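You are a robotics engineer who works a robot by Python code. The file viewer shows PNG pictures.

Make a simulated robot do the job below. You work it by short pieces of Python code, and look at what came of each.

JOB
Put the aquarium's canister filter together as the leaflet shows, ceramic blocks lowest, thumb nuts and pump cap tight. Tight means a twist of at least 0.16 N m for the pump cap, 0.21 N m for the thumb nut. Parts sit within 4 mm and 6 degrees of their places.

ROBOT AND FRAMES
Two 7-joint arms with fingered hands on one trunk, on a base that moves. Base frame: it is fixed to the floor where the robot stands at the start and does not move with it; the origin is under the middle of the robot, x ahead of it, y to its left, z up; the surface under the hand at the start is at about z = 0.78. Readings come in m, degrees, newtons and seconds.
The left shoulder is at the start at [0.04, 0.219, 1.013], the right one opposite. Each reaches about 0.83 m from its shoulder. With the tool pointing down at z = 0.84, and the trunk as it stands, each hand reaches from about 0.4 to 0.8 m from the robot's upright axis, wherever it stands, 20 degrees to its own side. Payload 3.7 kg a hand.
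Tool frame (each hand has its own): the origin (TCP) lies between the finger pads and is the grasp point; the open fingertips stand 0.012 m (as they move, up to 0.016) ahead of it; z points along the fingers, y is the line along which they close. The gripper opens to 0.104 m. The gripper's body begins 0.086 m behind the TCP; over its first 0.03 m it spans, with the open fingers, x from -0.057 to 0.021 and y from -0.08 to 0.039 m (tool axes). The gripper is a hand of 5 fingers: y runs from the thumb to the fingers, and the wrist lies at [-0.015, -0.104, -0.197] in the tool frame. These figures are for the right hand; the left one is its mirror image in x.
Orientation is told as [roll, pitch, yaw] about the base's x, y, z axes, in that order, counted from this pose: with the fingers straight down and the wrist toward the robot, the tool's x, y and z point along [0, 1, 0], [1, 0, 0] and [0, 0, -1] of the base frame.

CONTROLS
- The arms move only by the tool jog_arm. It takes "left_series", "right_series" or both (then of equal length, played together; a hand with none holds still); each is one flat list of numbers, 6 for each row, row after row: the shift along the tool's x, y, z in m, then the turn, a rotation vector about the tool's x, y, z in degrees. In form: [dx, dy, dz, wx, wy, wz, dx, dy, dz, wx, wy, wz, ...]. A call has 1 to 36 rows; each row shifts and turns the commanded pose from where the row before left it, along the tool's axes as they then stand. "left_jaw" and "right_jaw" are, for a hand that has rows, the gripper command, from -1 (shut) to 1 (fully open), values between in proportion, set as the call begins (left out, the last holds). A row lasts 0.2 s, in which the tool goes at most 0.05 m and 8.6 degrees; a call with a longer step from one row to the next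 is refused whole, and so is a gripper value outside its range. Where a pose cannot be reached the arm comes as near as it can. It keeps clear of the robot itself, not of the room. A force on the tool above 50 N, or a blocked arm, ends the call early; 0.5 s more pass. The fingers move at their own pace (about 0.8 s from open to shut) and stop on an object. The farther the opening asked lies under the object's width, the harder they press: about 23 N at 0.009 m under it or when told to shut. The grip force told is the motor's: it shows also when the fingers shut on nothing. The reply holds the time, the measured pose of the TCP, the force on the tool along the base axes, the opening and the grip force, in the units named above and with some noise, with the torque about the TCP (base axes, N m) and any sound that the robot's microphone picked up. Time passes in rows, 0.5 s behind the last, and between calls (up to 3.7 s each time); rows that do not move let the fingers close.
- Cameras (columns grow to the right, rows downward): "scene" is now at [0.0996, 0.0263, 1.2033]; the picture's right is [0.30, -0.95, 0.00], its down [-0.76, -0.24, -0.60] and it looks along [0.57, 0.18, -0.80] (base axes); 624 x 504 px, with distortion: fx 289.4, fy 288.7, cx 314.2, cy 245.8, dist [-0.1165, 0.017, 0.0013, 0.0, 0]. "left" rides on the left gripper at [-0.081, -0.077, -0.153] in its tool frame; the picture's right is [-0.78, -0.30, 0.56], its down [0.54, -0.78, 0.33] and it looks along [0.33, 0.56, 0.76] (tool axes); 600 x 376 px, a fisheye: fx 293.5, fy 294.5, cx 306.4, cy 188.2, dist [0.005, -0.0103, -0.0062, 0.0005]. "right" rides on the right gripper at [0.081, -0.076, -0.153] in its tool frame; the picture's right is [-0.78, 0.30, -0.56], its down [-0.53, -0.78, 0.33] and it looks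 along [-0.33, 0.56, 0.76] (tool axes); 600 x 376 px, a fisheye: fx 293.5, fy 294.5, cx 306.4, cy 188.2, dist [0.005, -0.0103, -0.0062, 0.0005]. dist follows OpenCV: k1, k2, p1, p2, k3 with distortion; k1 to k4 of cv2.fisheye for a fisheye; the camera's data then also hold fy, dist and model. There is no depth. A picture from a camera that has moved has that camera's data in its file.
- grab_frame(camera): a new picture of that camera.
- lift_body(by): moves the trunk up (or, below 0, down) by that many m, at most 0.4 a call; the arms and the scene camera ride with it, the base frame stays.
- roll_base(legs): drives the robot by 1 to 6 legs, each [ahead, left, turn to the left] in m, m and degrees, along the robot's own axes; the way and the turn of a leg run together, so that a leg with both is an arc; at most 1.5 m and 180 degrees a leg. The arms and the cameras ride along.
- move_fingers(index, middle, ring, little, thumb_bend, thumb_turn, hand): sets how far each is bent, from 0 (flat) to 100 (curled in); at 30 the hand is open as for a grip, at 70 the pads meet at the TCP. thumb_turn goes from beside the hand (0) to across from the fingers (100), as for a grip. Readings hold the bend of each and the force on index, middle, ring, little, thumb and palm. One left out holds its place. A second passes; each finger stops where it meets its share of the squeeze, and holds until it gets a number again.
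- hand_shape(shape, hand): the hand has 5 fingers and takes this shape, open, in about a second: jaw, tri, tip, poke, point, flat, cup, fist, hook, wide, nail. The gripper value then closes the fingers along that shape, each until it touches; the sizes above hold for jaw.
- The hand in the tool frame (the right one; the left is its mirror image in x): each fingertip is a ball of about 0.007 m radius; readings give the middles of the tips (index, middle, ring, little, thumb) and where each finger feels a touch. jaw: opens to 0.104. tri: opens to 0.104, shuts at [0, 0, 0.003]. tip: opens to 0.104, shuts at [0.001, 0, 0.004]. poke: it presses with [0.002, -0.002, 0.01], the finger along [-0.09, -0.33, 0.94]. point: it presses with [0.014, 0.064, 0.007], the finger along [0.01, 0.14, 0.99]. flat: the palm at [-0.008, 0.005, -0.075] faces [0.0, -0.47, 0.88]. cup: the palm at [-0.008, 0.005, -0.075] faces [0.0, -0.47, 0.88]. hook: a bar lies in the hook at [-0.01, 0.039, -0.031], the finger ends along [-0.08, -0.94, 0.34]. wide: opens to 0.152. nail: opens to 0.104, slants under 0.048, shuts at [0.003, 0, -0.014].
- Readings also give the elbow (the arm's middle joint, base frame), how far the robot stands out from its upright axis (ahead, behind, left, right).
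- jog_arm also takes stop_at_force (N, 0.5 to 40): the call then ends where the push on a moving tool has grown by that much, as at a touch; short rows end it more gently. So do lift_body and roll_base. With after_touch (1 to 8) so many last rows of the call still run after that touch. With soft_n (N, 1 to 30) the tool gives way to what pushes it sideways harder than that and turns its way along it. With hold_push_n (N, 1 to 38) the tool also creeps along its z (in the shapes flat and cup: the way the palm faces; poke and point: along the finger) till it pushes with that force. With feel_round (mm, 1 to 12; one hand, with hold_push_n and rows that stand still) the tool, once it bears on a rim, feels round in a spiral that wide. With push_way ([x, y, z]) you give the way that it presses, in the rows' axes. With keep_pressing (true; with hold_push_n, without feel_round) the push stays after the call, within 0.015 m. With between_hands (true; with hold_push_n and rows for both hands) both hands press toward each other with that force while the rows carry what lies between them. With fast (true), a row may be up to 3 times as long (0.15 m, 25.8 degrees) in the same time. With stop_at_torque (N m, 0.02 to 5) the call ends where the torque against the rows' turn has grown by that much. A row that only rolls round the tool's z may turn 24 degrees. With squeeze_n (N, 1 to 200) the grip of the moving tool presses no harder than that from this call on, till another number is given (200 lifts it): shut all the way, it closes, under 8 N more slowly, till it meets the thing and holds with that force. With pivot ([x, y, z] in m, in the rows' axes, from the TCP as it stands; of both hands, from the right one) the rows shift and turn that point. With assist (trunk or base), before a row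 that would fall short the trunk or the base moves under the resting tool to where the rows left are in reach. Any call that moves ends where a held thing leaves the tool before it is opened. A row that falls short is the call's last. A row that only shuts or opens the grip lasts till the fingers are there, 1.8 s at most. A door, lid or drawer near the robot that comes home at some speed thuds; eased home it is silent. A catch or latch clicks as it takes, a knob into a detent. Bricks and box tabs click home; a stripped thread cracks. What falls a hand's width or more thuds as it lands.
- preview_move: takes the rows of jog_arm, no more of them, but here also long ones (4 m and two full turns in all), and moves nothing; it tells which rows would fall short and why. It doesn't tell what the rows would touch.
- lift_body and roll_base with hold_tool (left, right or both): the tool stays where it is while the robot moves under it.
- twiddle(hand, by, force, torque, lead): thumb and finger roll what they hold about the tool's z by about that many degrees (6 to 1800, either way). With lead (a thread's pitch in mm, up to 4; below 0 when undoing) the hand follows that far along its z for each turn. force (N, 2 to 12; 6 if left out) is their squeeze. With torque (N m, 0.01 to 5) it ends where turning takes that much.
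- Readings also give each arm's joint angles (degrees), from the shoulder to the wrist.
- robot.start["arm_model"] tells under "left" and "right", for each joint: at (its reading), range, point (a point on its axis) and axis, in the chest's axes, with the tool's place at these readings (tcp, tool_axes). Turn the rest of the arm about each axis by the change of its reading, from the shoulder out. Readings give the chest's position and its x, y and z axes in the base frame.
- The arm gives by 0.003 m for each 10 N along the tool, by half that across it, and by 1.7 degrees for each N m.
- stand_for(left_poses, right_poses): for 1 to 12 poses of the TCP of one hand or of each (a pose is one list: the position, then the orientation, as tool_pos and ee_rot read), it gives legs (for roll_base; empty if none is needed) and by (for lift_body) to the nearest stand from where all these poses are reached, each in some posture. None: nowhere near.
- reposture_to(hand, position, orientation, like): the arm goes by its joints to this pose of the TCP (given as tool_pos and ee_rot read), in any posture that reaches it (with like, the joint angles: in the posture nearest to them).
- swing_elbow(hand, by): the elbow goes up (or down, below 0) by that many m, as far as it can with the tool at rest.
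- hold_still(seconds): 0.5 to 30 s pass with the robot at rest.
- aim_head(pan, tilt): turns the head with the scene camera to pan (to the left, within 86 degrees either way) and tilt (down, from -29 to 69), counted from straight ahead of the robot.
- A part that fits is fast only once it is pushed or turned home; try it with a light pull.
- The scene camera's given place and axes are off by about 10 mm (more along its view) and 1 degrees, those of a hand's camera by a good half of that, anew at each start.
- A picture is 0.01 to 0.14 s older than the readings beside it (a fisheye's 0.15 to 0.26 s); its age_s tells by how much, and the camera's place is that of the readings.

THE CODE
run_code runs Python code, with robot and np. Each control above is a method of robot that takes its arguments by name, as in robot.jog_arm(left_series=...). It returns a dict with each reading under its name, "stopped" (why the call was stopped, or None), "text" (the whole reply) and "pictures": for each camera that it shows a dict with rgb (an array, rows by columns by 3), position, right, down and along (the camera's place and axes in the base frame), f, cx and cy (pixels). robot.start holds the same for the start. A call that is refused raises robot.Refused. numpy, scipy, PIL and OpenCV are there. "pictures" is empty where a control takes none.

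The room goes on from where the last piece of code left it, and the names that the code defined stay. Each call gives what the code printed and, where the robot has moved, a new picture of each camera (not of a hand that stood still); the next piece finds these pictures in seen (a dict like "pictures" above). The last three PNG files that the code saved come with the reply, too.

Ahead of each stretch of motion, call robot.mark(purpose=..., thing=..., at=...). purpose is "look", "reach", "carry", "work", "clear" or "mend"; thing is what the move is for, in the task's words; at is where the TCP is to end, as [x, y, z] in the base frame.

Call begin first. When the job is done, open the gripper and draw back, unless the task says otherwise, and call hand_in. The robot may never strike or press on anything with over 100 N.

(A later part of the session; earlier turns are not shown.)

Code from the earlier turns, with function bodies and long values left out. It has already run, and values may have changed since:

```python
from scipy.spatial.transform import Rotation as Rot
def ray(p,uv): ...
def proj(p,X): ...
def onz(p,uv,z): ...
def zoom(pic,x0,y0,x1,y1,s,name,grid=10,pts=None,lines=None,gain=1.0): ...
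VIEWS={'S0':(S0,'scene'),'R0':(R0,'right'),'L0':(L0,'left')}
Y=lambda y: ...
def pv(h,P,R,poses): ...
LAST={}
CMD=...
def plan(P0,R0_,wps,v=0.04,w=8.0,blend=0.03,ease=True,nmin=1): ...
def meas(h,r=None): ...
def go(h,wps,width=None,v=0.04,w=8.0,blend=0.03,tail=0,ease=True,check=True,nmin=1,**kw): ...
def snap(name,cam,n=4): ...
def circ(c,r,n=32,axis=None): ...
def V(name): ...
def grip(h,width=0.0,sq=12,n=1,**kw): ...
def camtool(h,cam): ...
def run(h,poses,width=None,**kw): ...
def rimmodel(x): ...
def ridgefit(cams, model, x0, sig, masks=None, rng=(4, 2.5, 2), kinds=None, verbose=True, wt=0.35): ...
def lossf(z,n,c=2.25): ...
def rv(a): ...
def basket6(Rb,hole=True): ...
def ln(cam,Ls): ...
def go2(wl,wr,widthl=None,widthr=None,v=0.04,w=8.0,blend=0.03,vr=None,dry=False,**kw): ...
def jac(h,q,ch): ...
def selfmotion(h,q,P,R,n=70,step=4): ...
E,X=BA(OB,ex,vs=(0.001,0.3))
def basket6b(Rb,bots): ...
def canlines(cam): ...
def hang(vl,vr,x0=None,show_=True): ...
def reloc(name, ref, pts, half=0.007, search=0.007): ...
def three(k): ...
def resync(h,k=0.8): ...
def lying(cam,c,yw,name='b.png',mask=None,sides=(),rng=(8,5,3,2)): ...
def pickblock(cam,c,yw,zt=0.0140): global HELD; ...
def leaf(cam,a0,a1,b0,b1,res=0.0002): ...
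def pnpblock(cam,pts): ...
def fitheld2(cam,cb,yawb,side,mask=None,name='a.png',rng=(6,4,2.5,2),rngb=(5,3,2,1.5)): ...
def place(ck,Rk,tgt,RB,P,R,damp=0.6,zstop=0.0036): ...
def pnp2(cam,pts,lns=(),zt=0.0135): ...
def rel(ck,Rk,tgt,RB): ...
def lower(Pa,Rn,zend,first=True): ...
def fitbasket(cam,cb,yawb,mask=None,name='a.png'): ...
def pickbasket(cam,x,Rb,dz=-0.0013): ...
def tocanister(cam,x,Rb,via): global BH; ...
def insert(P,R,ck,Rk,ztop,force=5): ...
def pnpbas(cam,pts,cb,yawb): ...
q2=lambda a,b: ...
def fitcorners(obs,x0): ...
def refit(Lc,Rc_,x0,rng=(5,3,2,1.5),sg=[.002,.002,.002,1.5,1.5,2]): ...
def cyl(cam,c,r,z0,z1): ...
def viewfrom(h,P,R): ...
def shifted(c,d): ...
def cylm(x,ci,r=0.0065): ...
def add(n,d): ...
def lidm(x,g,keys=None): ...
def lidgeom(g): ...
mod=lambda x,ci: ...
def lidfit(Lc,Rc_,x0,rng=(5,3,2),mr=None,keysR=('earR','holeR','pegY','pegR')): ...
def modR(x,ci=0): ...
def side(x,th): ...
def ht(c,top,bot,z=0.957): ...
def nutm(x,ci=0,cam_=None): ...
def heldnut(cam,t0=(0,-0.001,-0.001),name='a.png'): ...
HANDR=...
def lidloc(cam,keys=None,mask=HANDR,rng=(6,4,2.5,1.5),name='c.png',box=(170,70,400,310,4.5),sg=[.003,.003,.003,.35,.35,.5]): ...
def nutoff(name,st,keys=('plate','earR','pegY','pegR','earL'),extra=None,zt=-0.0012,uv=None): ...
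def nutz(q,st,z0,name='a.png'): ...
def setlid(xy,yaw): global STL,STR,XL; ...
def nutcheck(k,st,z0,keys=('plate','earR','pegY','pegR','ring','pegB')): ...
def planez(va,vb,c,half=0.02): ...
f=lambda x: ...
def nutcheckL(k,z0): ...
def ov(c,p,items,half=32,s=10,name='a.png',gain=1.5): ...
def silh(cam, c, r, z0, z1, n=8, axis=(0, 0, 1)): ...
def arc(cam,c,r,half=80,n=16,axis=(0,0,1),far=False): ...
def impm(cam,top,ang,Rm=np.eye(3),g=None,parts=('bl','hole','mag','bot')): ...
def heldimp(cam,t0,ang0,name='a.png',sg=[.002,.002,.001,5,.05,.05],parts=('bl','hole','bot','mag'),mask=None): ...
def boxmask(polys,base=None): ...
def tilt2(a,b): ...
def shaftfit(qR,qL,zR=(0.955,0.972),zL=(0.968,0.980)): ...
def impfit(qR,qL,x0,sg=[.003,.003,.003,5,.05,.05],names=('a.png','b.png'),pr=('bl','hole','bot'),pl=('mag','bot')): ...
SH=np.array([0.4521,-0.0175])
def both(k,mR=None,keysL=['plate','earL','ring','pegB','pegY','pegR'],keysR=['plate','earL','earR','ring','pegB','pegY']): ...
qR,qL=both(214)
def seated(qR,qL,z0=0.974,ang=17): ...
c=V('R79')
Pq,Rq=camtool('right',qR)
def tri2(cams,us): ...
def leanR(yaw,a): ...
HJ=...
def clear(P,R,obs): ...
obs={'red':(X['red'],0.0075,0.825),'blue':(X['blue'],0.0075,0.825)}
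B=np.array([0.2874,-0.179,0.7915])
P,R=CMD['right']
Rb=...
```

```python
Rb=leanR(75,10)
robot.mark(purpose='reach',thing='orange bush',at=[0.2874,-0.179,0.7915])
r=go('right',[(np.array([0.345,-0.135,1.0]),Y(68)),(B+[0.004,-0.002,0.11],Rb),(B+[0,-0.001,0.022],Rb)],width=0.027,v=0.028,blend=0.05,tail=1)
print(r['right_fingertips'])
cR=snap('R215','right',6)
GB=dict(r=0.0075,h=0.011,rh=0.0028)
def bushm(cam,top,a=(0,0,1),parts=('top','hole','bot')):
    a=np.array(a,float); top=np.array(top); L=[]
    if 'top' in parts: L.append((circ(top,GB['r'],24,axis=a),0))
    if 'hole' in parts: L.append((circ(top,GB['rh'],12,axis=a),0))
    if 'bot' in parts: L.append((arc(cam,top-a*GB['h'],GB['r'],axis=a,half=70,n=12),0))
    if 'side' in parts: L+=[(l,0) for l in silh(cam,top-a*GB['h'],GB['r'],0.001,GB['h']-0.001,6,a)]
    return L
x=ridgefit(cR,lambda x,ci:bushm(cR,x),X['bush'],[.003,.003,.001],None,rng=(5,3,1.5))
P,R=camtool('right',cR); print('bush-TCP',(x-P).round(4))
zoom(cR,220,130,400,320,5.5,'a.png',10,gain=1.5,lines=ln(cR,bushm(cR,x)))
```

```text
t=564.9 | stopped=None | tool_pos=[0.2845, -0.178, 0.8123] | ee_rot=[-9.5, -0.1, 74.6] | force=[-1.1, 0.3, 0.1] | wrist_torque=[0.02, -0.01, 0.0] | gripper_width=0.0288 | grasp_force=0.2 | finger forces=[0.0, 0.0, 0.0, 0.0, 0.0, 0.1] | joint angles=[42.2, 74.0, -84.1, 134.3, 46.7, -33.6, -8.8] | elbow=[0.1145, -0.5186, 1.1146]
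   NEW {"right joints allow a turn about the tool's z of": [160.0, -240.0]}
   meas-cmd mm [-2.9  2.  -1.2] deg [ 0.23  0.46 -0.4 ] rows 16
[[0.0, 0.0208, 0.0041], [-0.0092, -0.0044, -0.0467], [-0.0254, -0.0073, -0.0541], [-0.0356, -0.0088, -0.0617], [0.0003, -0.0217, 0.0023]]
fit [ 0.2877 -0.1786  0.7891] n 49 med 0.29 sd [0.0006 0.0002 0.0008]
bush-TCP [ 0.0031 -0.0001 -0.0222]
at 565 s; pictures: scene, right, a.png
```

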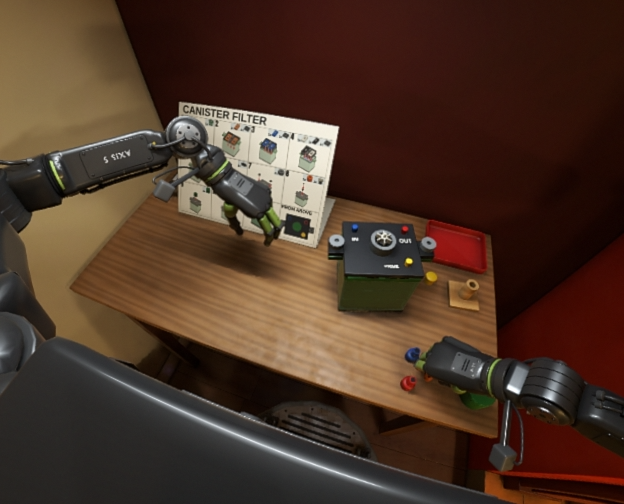

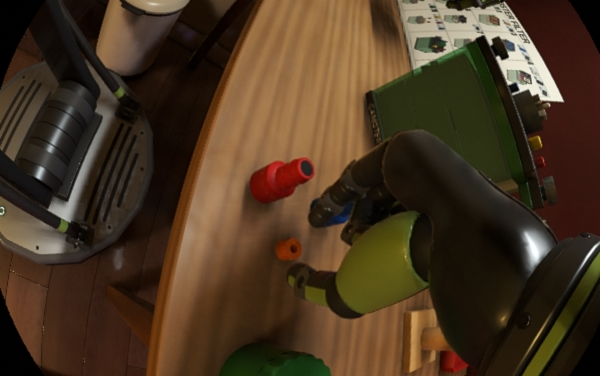

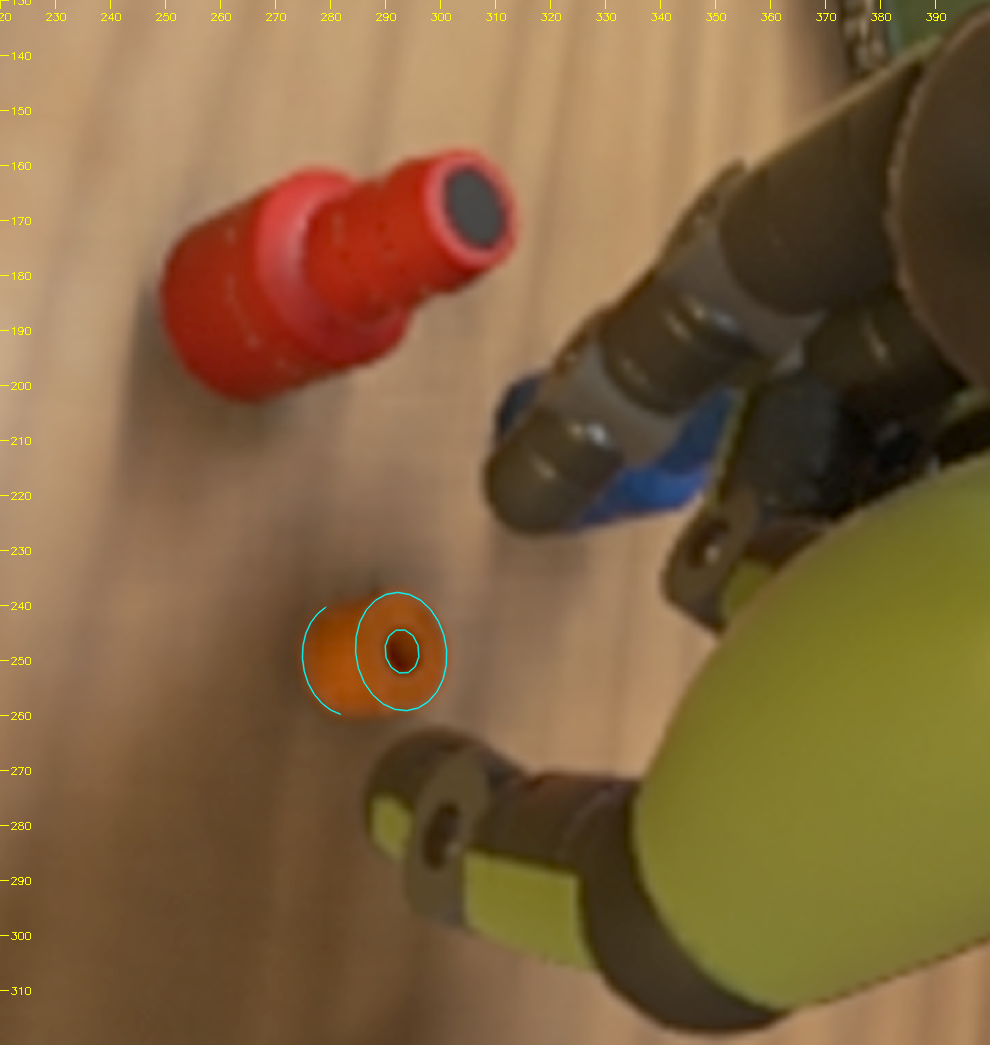

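```python
P,R=CMD['right']
r=go('right',[(P+[0.0015,-0.0003,-0.0205],R)],v=0.004,tail=1,stop_at_force=2.5)
cR=snap('R216','right',6)
P,R=camtool('right',cR)
x=ridgefit(cR,lambda x,ci:bushm(cR,x),[0.287,-0.179,0.790],[.003,.003,.001],None,rng=(5,3,1.5))
print('bush-TCP',(x-P).round(4),'tool',(R.T@(x-P)).round(4),P)
tips=np.array(r['right_fingertips']); print(tips)
zoom(cR,250,170,380,300,7.5,'a.png',10,gain=1.7,lines=ln(cR,bushm(cR,x))+[proj(cR,np.array([P+R@tips[0],P+R@tips[4]]))])
```

```text
t=567.1 | stopped=stopped in row 8 (right hand): the force on the tool changed by as much as was asked; the commanded pose now lies on the row's line, as far along as the tool got | tool_pos=[0.2864, -0.1798, 0.7929] | ee_rot=[-9.6, -0.1, 74.5] | force=[1.2, -0.1, 0.7] | wrist_torque=[0.03, 0.01, -0.01] | gripper_width=0.0289 | grasp_force=0.0 | finger forces=[0.0, 0.0, 0.0, 0.1, 0.1, 0.0] | joint angles=[40.1, 72.5, -84.8, 131.3, 44.5, -31.5, -8.9] | elbow=[0.116, -0.5166, 1.1058]
   NEW {"right joints allow a turn about the tool's z of": [160.0, -240.0], 'stopped in row 8 (right hand)': "the force on the tool changed by as much as was asked; the commanded pose now lies on the row's line, as far along as the tool got"}
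   meas-cmd mm [-2.5  0.5 -0.1] deg [ 0.2   0.36 -0.5 ] rows 8
fit [ 0.2876 -0.1789  0.7899] n 48 med 0.24 sd [0.0006 0.0002 0.0007]
bush-TCP [ 0.002   0.0013 -0.0029] tool [-0.0011  0.0017  0.0031] [ 0.2856 -0.1801  0.7928]
[[ 0.      0.0208  0.0041]
 [-0.0092 -0.0044 -0.0467]
 [-0.0254 -0.0073 -0.0541]
 [-0.0356 -0.0088 -0.0617]
 [ 0.0003 -0.0217  0.0023]]
at 567 s; pictures: scene, right, a.png
```

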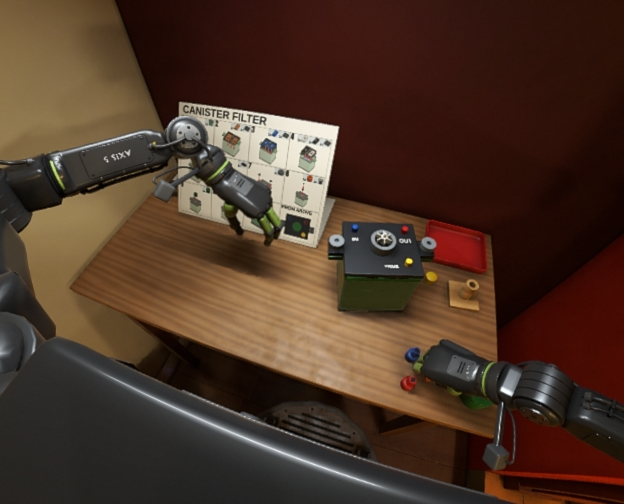

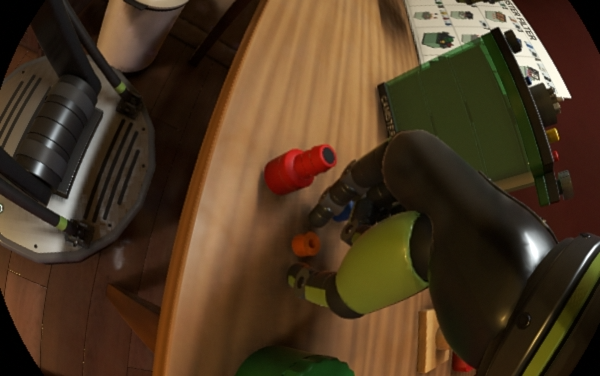

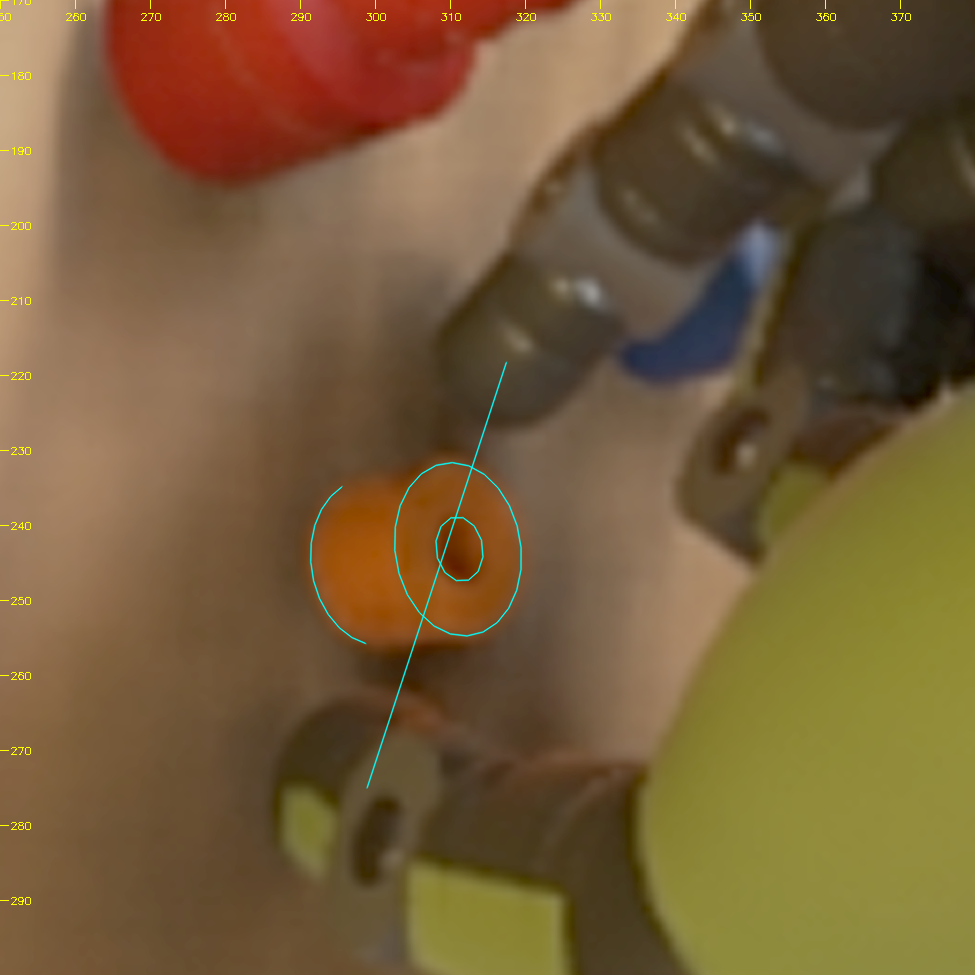

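```python
CMD['right']=(np.array([0.2889,-0.1803,0.793]),Rb)
P,R=CMD['right']
poses=[(P+[0.0008,0.0012,-0.001*k],R) for k in range(1,6)]
r=run('right',poses,stop_at_force=3.0)
cR=snap('R217','right',6)
P,R=camtool('right',cR)
x=ridgefit(cR,lambda x,ci:bushm(cR,x),[0.287,-0.179,0.790],[.003,.003,.001],None,rng=(5,3,1.5))
print('bush-TCP',(x-P).round(4),'tool',(R.T@(x-P)).round(4),P)
tips=np.array(r['right_fingertips']); print(tips)
zoom(cR,250,170,380,300,7.5,'a.png',10,gain=1.7,lines=ln(cR,bushm(cR,x))+[proj(cR,np.array([P+R@tips[0],P+R@tips[4]]))])
```

```text
t=568.3 | stopped=stopped in row 3 (right hand): the force on the tool changed by as much as was asked; the commanded pose now lies on the row's line, as far along as the tool got | tool_pos=[0.2868, -0.1791, 0.7922] | ee_rot=[-9.5, -0.1, 74.5] | force=[-0.6, -0.7, 0.3] | wrist_torque=[0.02, 0.0, 0.01] | gripper_width=0.025 | grasp_force=5.5 | finger forces=[0.0, 0.0, 0.0, 0.0, 0.1, 0.0] | joint angles=[40.0, 72.3, -84.7, 131.3, 44.4, -31.6, -8.8] | elbow=[0.1166, -0.5152, 1.105]
   NEW {"right joints allow a turn about the tool's z of": [160.0, -240.0], 'stopped in row 3 (right hand)': "the force on the tool changed by as much as was asked; the commanded pose now lies on the row's line, as far along as the tool got"}
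   meas-end mm [-2.9 -0.   4.2] deg [ 0.23  0.46 -0.5 ] rows 5
fit [ 0.2892 -0.1777  0.7901] n 49 med 0.26 sd [0.0006 0.0002 0.0007]
bush-TCP [ 0.0023  0.001  -0.0036] tool [-0.0013  0.0016  0.0038] [ 0.2869 -0.1787  0.7937]
[[ 0.0015  0.0152  0.0032]
 [-0.0078 -0.0043 -0.0495]
 [-0.0244 -0.0072 -0.0586]
 [-0.0343 -0.0073 -0.0656]
 [ 0.0017 -0.0158  0.0023]]
at 568 s; pictures: scene, right, a.png
```

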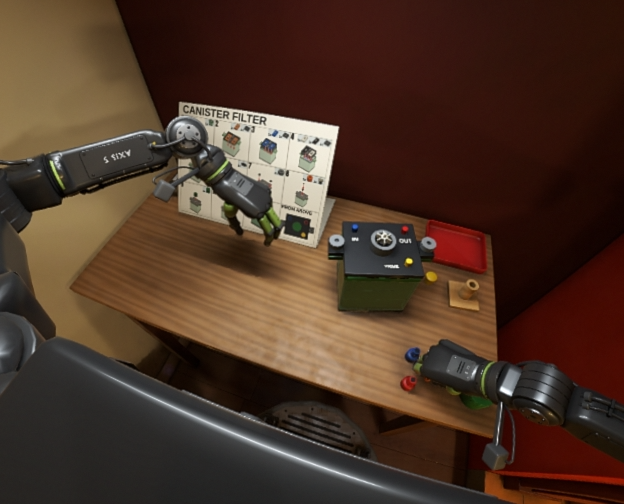

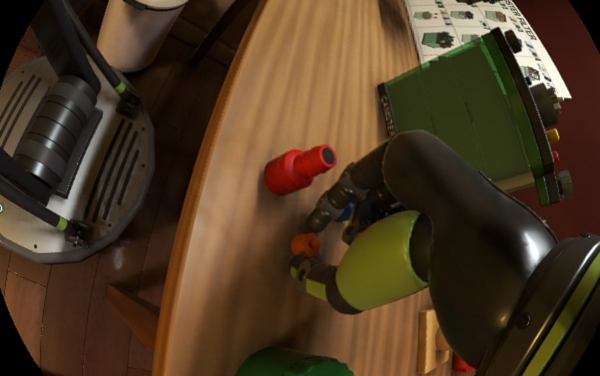

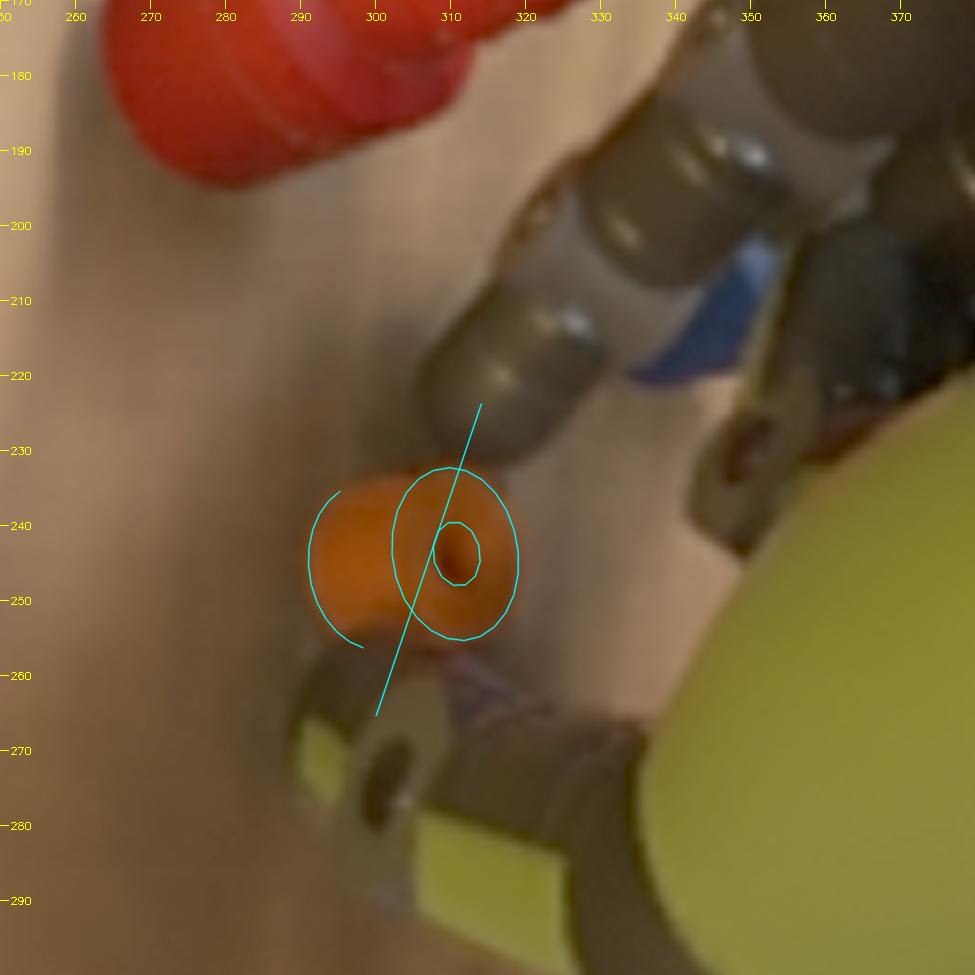

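```python
CMD['right']=(np.array([0.2897,-0.1791,0.7922]),Rb)
r=grip('right',0,7)
cR=snap('R218','right',6)
def heldbush(cam,t0,a0,name='a.png',sg=[.002,.002,.0015,.05,.05],mask=None,parts=('top','hole','bot')):
    P,R=camtool('right',cam)
    m=lambda x,ci:bushm(cam,x[:3],tilt2(x[3],x[4])[:,2],parts)
    x=ridgefit(cam,m,np.r_[P+R@np.array(t0),a0],sg,mask,rng=(4,2.5,1.5))
    a=tilt2(x[3],x[4])[:,2]
    print('top in tool',(R.T@(x[:3]-P)).round(4),'bottom in tool',(R.T@(x[:3]-a*GB['h']-P)).round(4),'tilt',np.degrees(x[3:]).round(1))
    zoom(cam,270,205,350,285,12,name,10,gain=1.7,lines=ln(cam,m(x,0))); return x
x=heldbush(cR,(0.0005,0,0.001),(0,0))
```

```text
t=569.3 | stopped=None | tool_pos=[0.2867, -0.1797, 0.7928] | ee_rot=[-9.6, -0.1, 74.6] | force=[-0.3, 0.1, 3.1] | wrist_torque=[0.04, -0.01, 0.02] | gripper_width=0.0081 | grasp_force=4.9 | finger forces=[3.5, 0.0, 0.0, 0.0, 2.1, 0.1] | joint angles=[40.1, 72.3, -84.7, 131.3, 44.5, -31.6, -8.8] | elbow=[0.1173, -0.5174, 1.1045] | fingertips=[[0.0003, 0.014, 0.0046], [-0.008, -0.0035, -0.0466], [-0.026, -0.0083, -0.0546], [-0.0354, -0.0085, -0.0616], [0.0003, -0.012, 0.0036]]
   NEW {'left_mean force': [0.15, 0.2, 0.13], 'right_mean force': [-0.05, -0.01, 0.82], 'right_touch': [[0.0011, 0.0129, 0.0096], None, None, None, [0.0017, -0.0088, 0.0054]], "right joints allow a turn about the tool's z of": [160.0, -240.0]}
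fit [ 0.2877 -0.1766  0.7905 -0.0049 -0.0321] n 48 med 0.19 sd [0.0006 0.0003 0.0007 0.0225 0.0228]
top in tool [-0.0003  0.0021  0.0025] bottom in tool [0.0012 0.0021 0.0134] tilt [-0.3 -1.8]
at 569 s; pictures: scene, right, a.png
```

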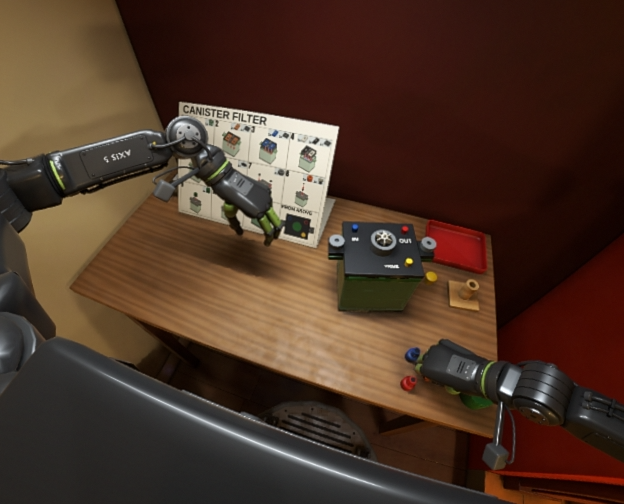

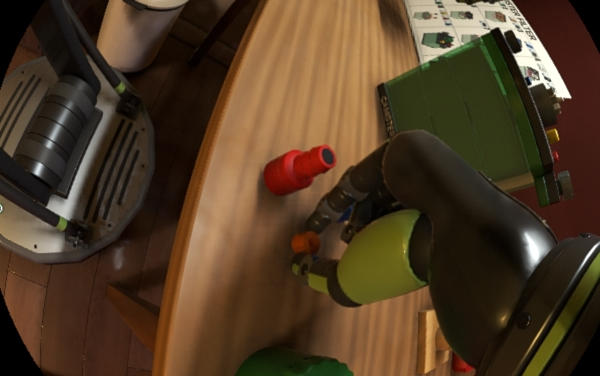

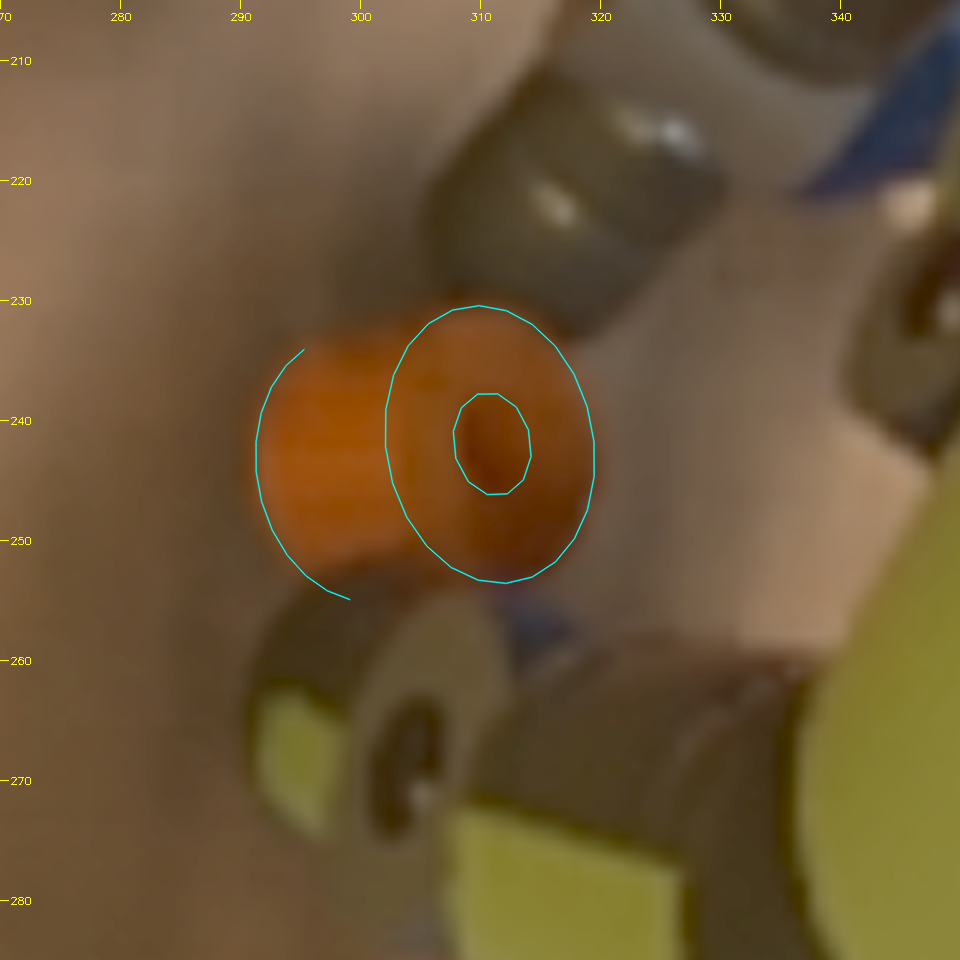

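```python
robot.mark(purpose='carry',thing='orange bush',at=[0.4523,-0.0177,1.0])
P,R=CMD['right']
r=run('right',[(P+[0,0,z],R) for z in(0.0008,0.0014,0.002,0.004,0.008)])
print(r['right_fingertips'])
cR=snap('R219','right',6)
x=heldbush(cR,(0.0005,0.001,0.0015),(0,0))
```

```text
t=570.8 | stopped=None | tool_pos=[0.2864, -0.1781, 0.8002] | ee_rot=[-9.5, 0.0, 74.6] | force=[0.2, 0.2, -0.8] | wrist_torque=[0.02, -0.01, -0.03] | gripper_width=0.01 | grasp_force=7.0 | finger forces=[6.3, 0.0, 0.0, 0.0, 6.3, 0.1] | joint angles=[40.8, 72.7, -84.3, 132.4, 45.3, -32.7, -8.7] | elbow=[0.1145, -0.5164, 1.1075]
   NEW {'right_touch': [[-0.0002, 0.007, 0.0041], None, None, None, [-0.0005, -0.0059, 0.0028]], "right joints allow a turn about the tool's z of": [160.0, -240.0]}
   meas-end mm [-3.3  1.   0. ] deg [ 0.13  0.48 -0.4 ] rows 5
[[0.0006, 0.0133, 0.0046], [-0.0072, -0.0027, -0.0576], [-0.0249, -0.0064, -0.0659], [-0.0371, -0.0057, -0.0697], [-0.0002, -0.0116, 0.0038]]
fit [ 0.2881 -0.1769  0.7991 -0.0435  0.0392] n 44 med 0.3 sd [0.0007 0.0003 0.0008 0.0292 0.0179]
top in tool [-0.0005  0.002   0.0025] bottom in tool [0.0016 0.0015 0.0133] tilt [-2.5  2.2]
at 571 s; pictures: scene, right, a.png
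```

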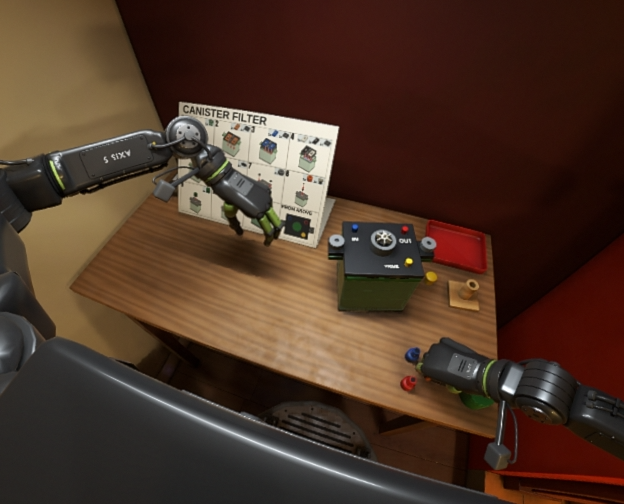

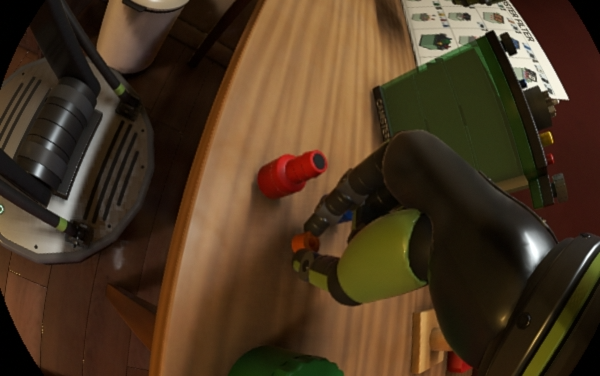

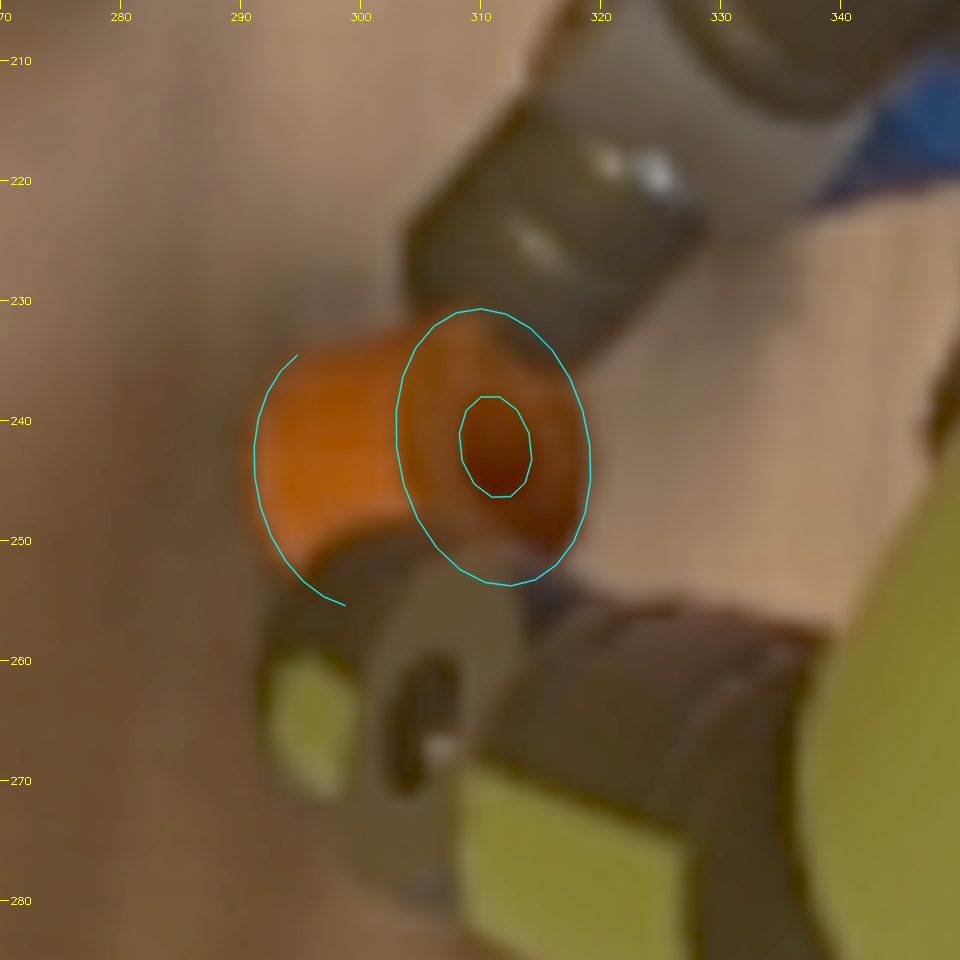

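```python
P,R=CMD['right']
Rp=leanR(30,10)
r=go('right',[(P+[0.001,-0.002,0.08],R),(np.array([0.335,-0.145,0.99]),leanR(68,10)),(np.array([0.41,-0.065,1.04]),leanR(45,10)),(np.array([0.4535,-0.0185,1.025]),Rp),(np.array([0.4535,-0.0185,1.004]),Rp)],v=0.026,blend=0.04,tail=1)
mb=boxmask([[(285,225),(310,205),(340,225),(340,290),(285,290)]],HANDR)
qR,qL=both(220,mR=mb)
zoom(qR,250,195,350,295,10,'a.png',10,gain=1.6)
zoom(qL,155,0,225,70,14,'b.png',10,gain=1.5)
```

```text
t=574.9 | stopped=None | tool_pos=[0.4518, -0.0197, 1.0039] | ee_rot=[-9.7, 0.0, 29.5] | force=[-0.3, 0.0, 0.0] | wrist_torque=[-0.01, -0.01, 0.02] | gripper_width=0.01 | grasp_force=6.7 | finger forces=[6.2, 0.0, 0.0, 0.0, 6.3, 0.0] | joint angles=[77.8, 26.1, -74.7, 117.9, 48.5, -90.5, 52.3] | elbow=[0.3267, -0.3405, 1.1363]
   NEW {'right_touch': [[0.0001, 0.0079, 0.0045], None, None, None, [0.0004, -0.0063, 0.0028]], "right joints allow a turn about the tool's z of": [140.0, -210.0]}
   meas-cmd mm [-1.7 -1.2 -0.1] deg [ 0.26  0.15 -0.5 ] rows 18
fit [ 0.4538 -0.0187  0.9417  0.1256  0.1442 16.2031] n 143 med 0.3 sd [0.0001 0.0001 0.0002 0.127  0.1188 0.0809]
fit [ 0.4526 -0.0143  0.945  -0.223  -0.0941 16.2383] n 190 med 0.28 sd [0.0002 0.0005 0.0002 0.0977 0.0952 0.0758]
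TCP in lid frame [ 0.4498 -0.0194  1.0032] [-9.98 -0.06 29.2 ]
at 575 s; pictures: scene, right, a.png, b.png
```

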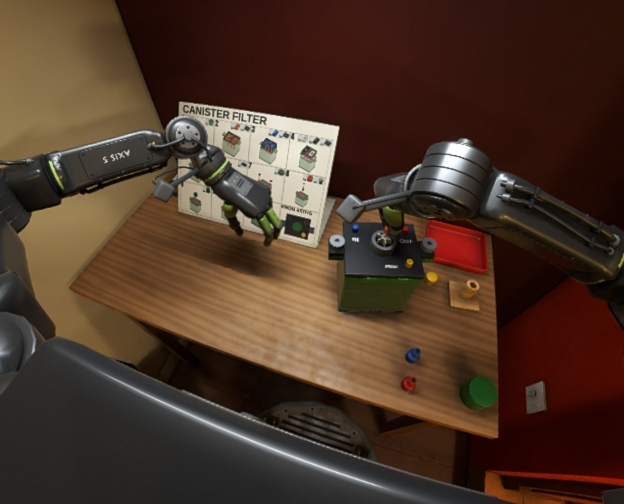

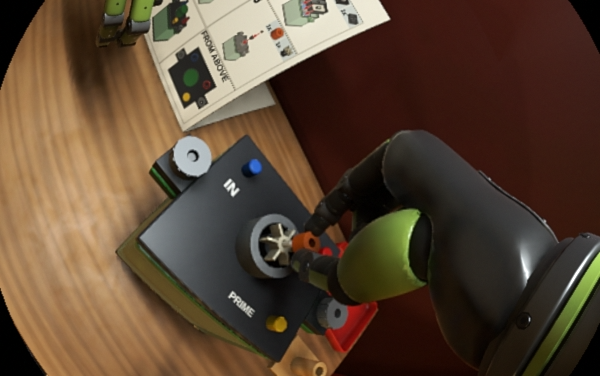

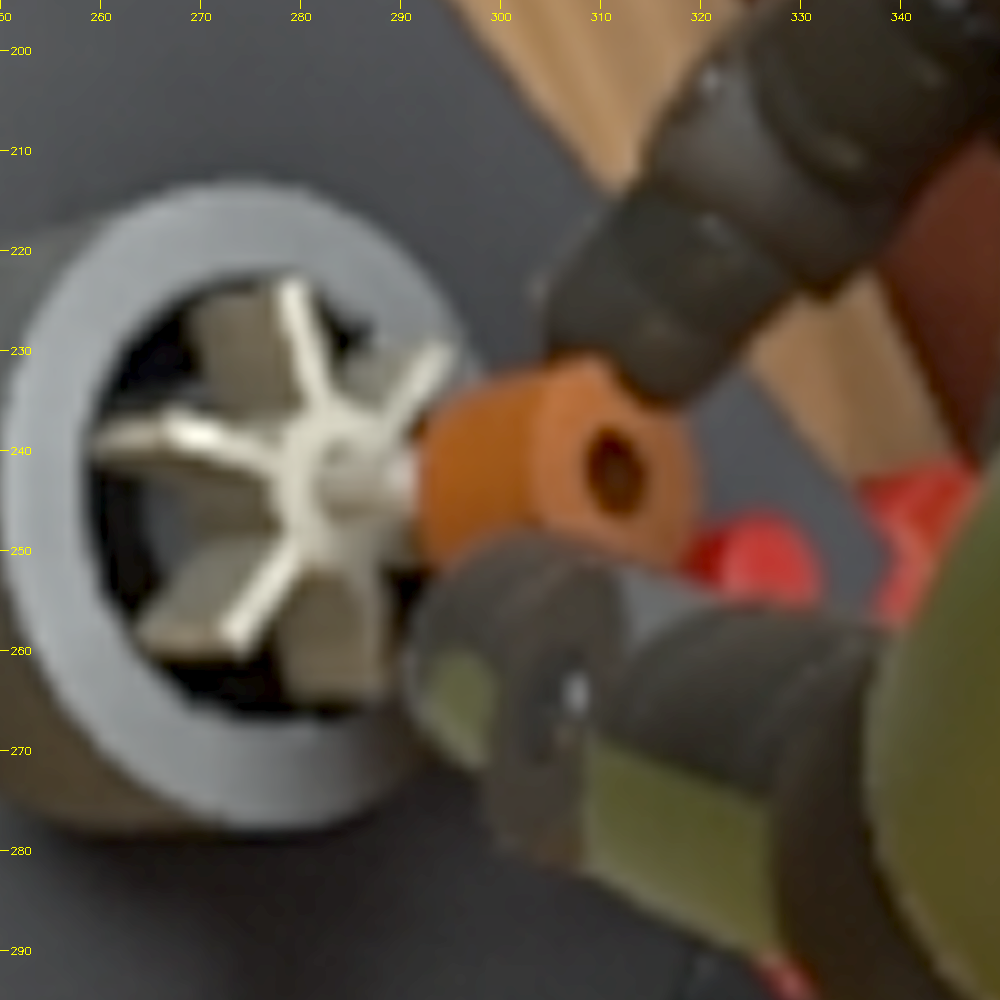

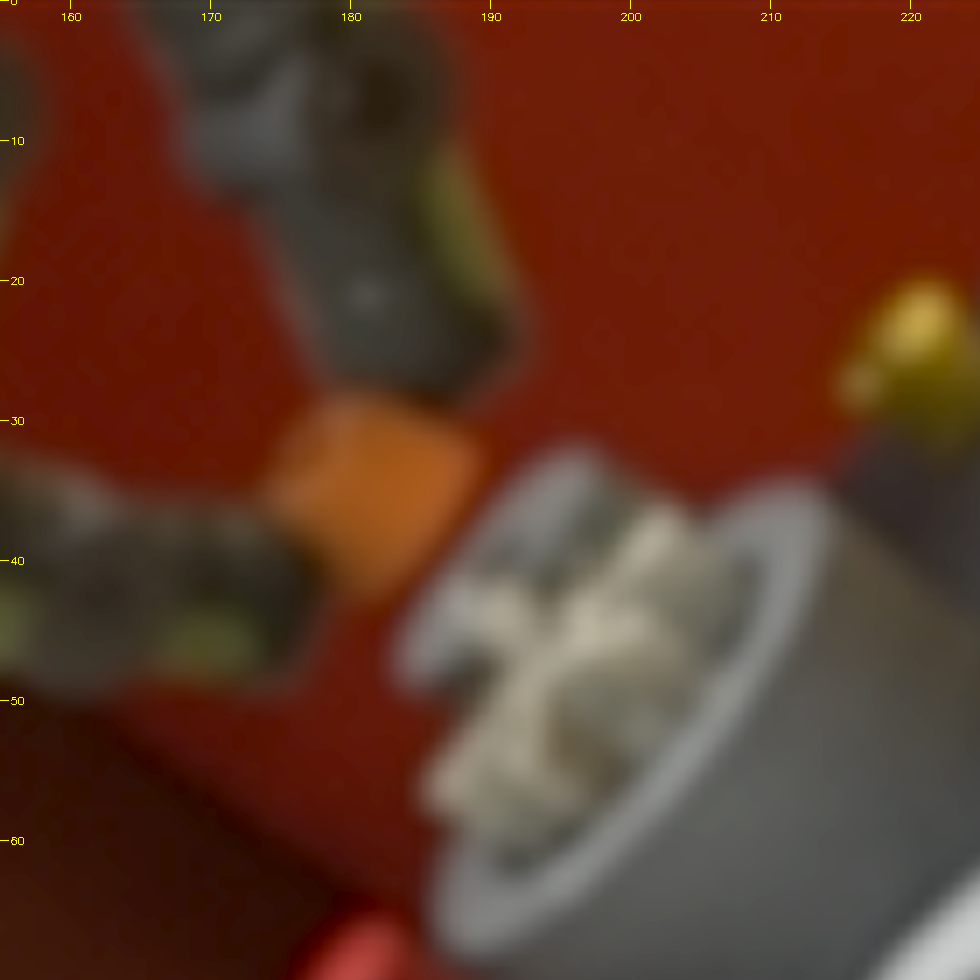

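```python
def bushfit(qR,qL,x0,sg=[.003,.003,.003,.05,.05],names=('a.png','b.png'),mL=None):
    def m(x,ci):
        a=tilt2(x[3],x[4])[:,2]; cam=(qR,qL)[ci]
        if ci==0: return bushm(cam,x[:3],a,('top','hole','bot'))+[(silh(cam,x[:3]-a*GB['h'],GB['r'],0.001,GB['h']-0.001,6,a)[k],0) for k in(0,1)]
        return bushm(cam,x[:3],a,('bot',))+[(arc(cam,x[:3],GB['r'],axis=a,half=50,n=10,far=True),0)]+[(l,0) for l in silh(cam,x[:3]-a*GB['h'],GB['r'],0.0005,0.005,5,a)]
    mk=boxmask([[(290,256),(296,249),(304,246),(312,248),(340,253),(340,290),(288,290)],[(303,229),(310,228),(312,236),(321,238),(330,220),(310,210)]])
    x=ridgefit([qR,qL],m,x0,sg,[mk,mL],rng=(3,2,1.5))
    a=tilt2(x[3],x[4])[:,2]; print('top',x[:3].round(4),'bottom',(x[:3]-a*GB['h']).round(4),'axis',a.round(3))
    sh=np.array([[SH[0],SH[1],z] for z in np.linspace(0.974,0.983,5)]); ax=np.array([x[:3]-a*s for s in np.linspace(0,0.02,5)])
    zoom(qR,265,215,335,275,14,names[0],10,gain=1.6,lines=ln(qR,m(x,0))+[proj(qR,sh),proj(qR,ax),proj(qR,circ([SH[0],SH[1],0.9743],0.006))])
    zoom(qL,165,15,210,60,20,names[1],10,gain=1.5,lines=ln(qL,m(x,1))+[proj(qL,sh),proj(qL,ax)])
    return x
SH=np.array([0.4523,-0.0176])
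xb=bushfit(qR,qL,[0.4508,-0.0185,1.002,0,0])
```

```text
fit [ 0.4515 -0.0191  1.0016 -0.0586  0.0489] n 71 med 0.18 sd [0.0001 0.0001 0.0001 0.0135 0.0155]
top [ 0.4515 -0.0191  1.0016] bottom [ 0.451  -0.0197  0.9907] axis [0.049 0.059 0.997]
at 575 s; pictures: a.png, b.png
```

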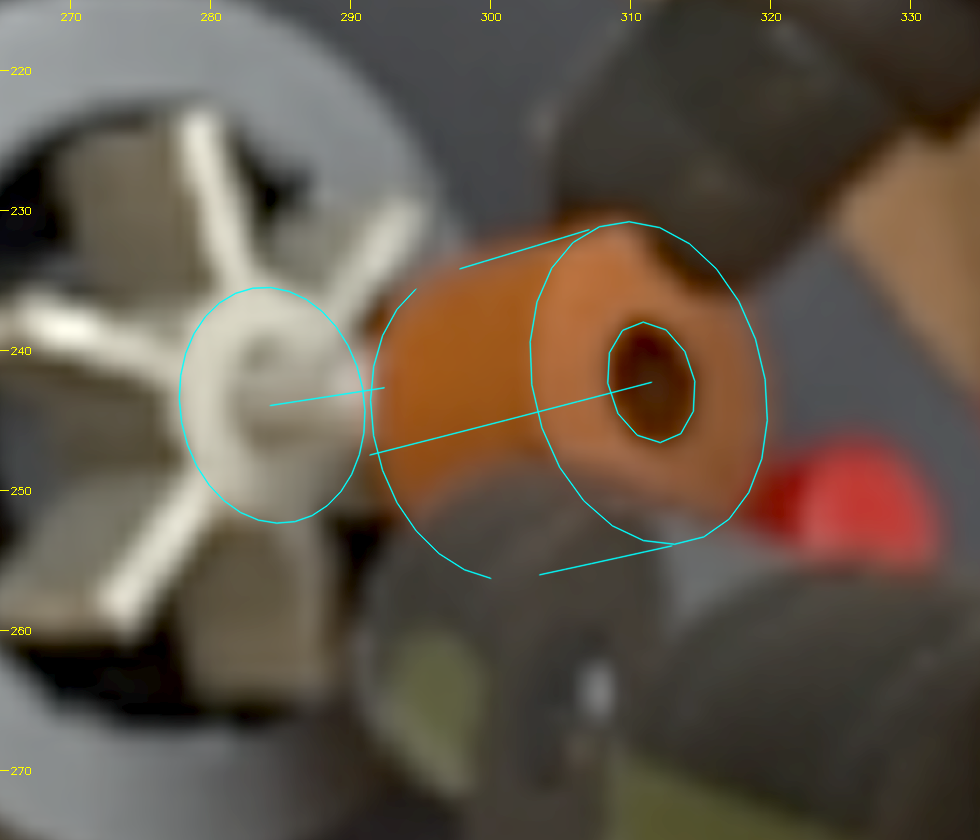

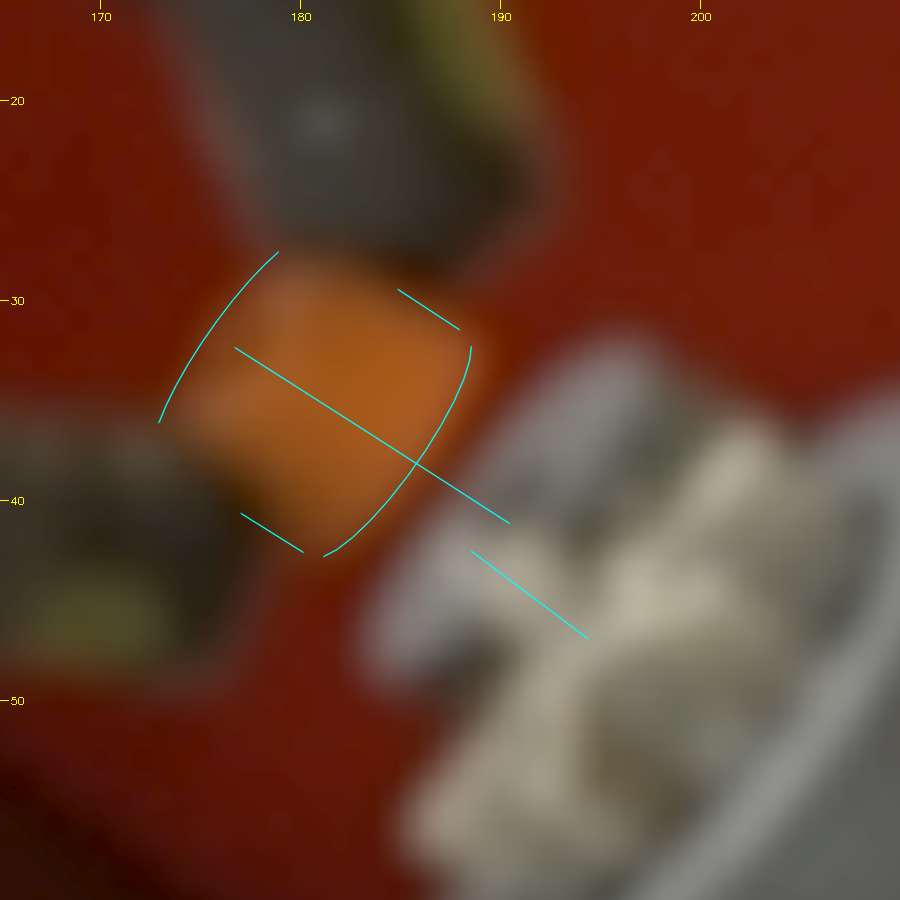

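```python
P,R=CMD['right']
dR=Rot.from_rotvec([0.05,-0.04,0]).as_matrix()
r=go('right',[(P+[0.0006,0.0013,-0.0052],dR@R)],v=0.003,w=2,tail=2,stop_at_force=3)
qR,qL=both(221,mR=mb)
Pq=camtool('right',qR)[0]
xb=bushfit(qR,qL,np.r_[Pq+[0.0015,0.0004,-0.0016],0,0])
```

```text
t=576.3 | stopped=None | tool_pos=[0.4538, -0.0172, 0.9975] | ee_rot=[-8.5, -3.4, 29.5] | force=[-0.4, 0.3, -0.3] | wrist_torque=[-0.02, 0.02, 0.01] | gripper_width=0.01 | grasp_force=7.3 | finger forces=[6.1, 0.0, 0.0, 0.0, 6.2, 0.0] | joint angles=[75.9, 27.6, -75.0, 119.9, 44.5, -87.8, 53.8] | elbow=[0.3217, -0.3504, 1.1257]
   NEW {'left_mean force': [-0.15, -0.05, -0.02], 'right_mean force': [-0.07, 0.06, 0.08], 'right_touch': [[0.0003, 0.0081, 0.0041], None, None, None, [-0.0003, -0.0066, 0.0024]], "right joints allow a turn about the tool's z of": [120.0, -210.0]}
   meas-cmd mm [-0.3  0.  -1.3] deg [ 0.13  0.1  -0.45] rows 6
fit [ 0.4543 -0.0174  0.9435  0.3222  0.2164 16.3069] n 140 med 0.31 sd [0.0001 0.0001 0.0001 0.1173 0.115  0.0802]
fit [ 0.4525 -0.015   0.9451 -0.3305 -0.0534 16.275 ] n 191 med 0.32 sd [0.0002 0.0005 0.0002 0.0957 0.0926 0.0923]
TCP in lid frame [ 0.4516 -0.0164  0.9983] [-8.9  -3.44 29.2 ]
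fit [ 0.4532 -0.016   0.997  -0.0018  0.0104] n 72 med 0.29 sd [0.0002 0.0001 0.0002 0.02   0.0179]
top [ 0.4532 -0.016   0.997 ] bottom [ 0.4531 -0.016   0.986 ] axis [0.01  0.002 1.   ]
at 576 s; pictures: scene, right, a.png, b.png
```

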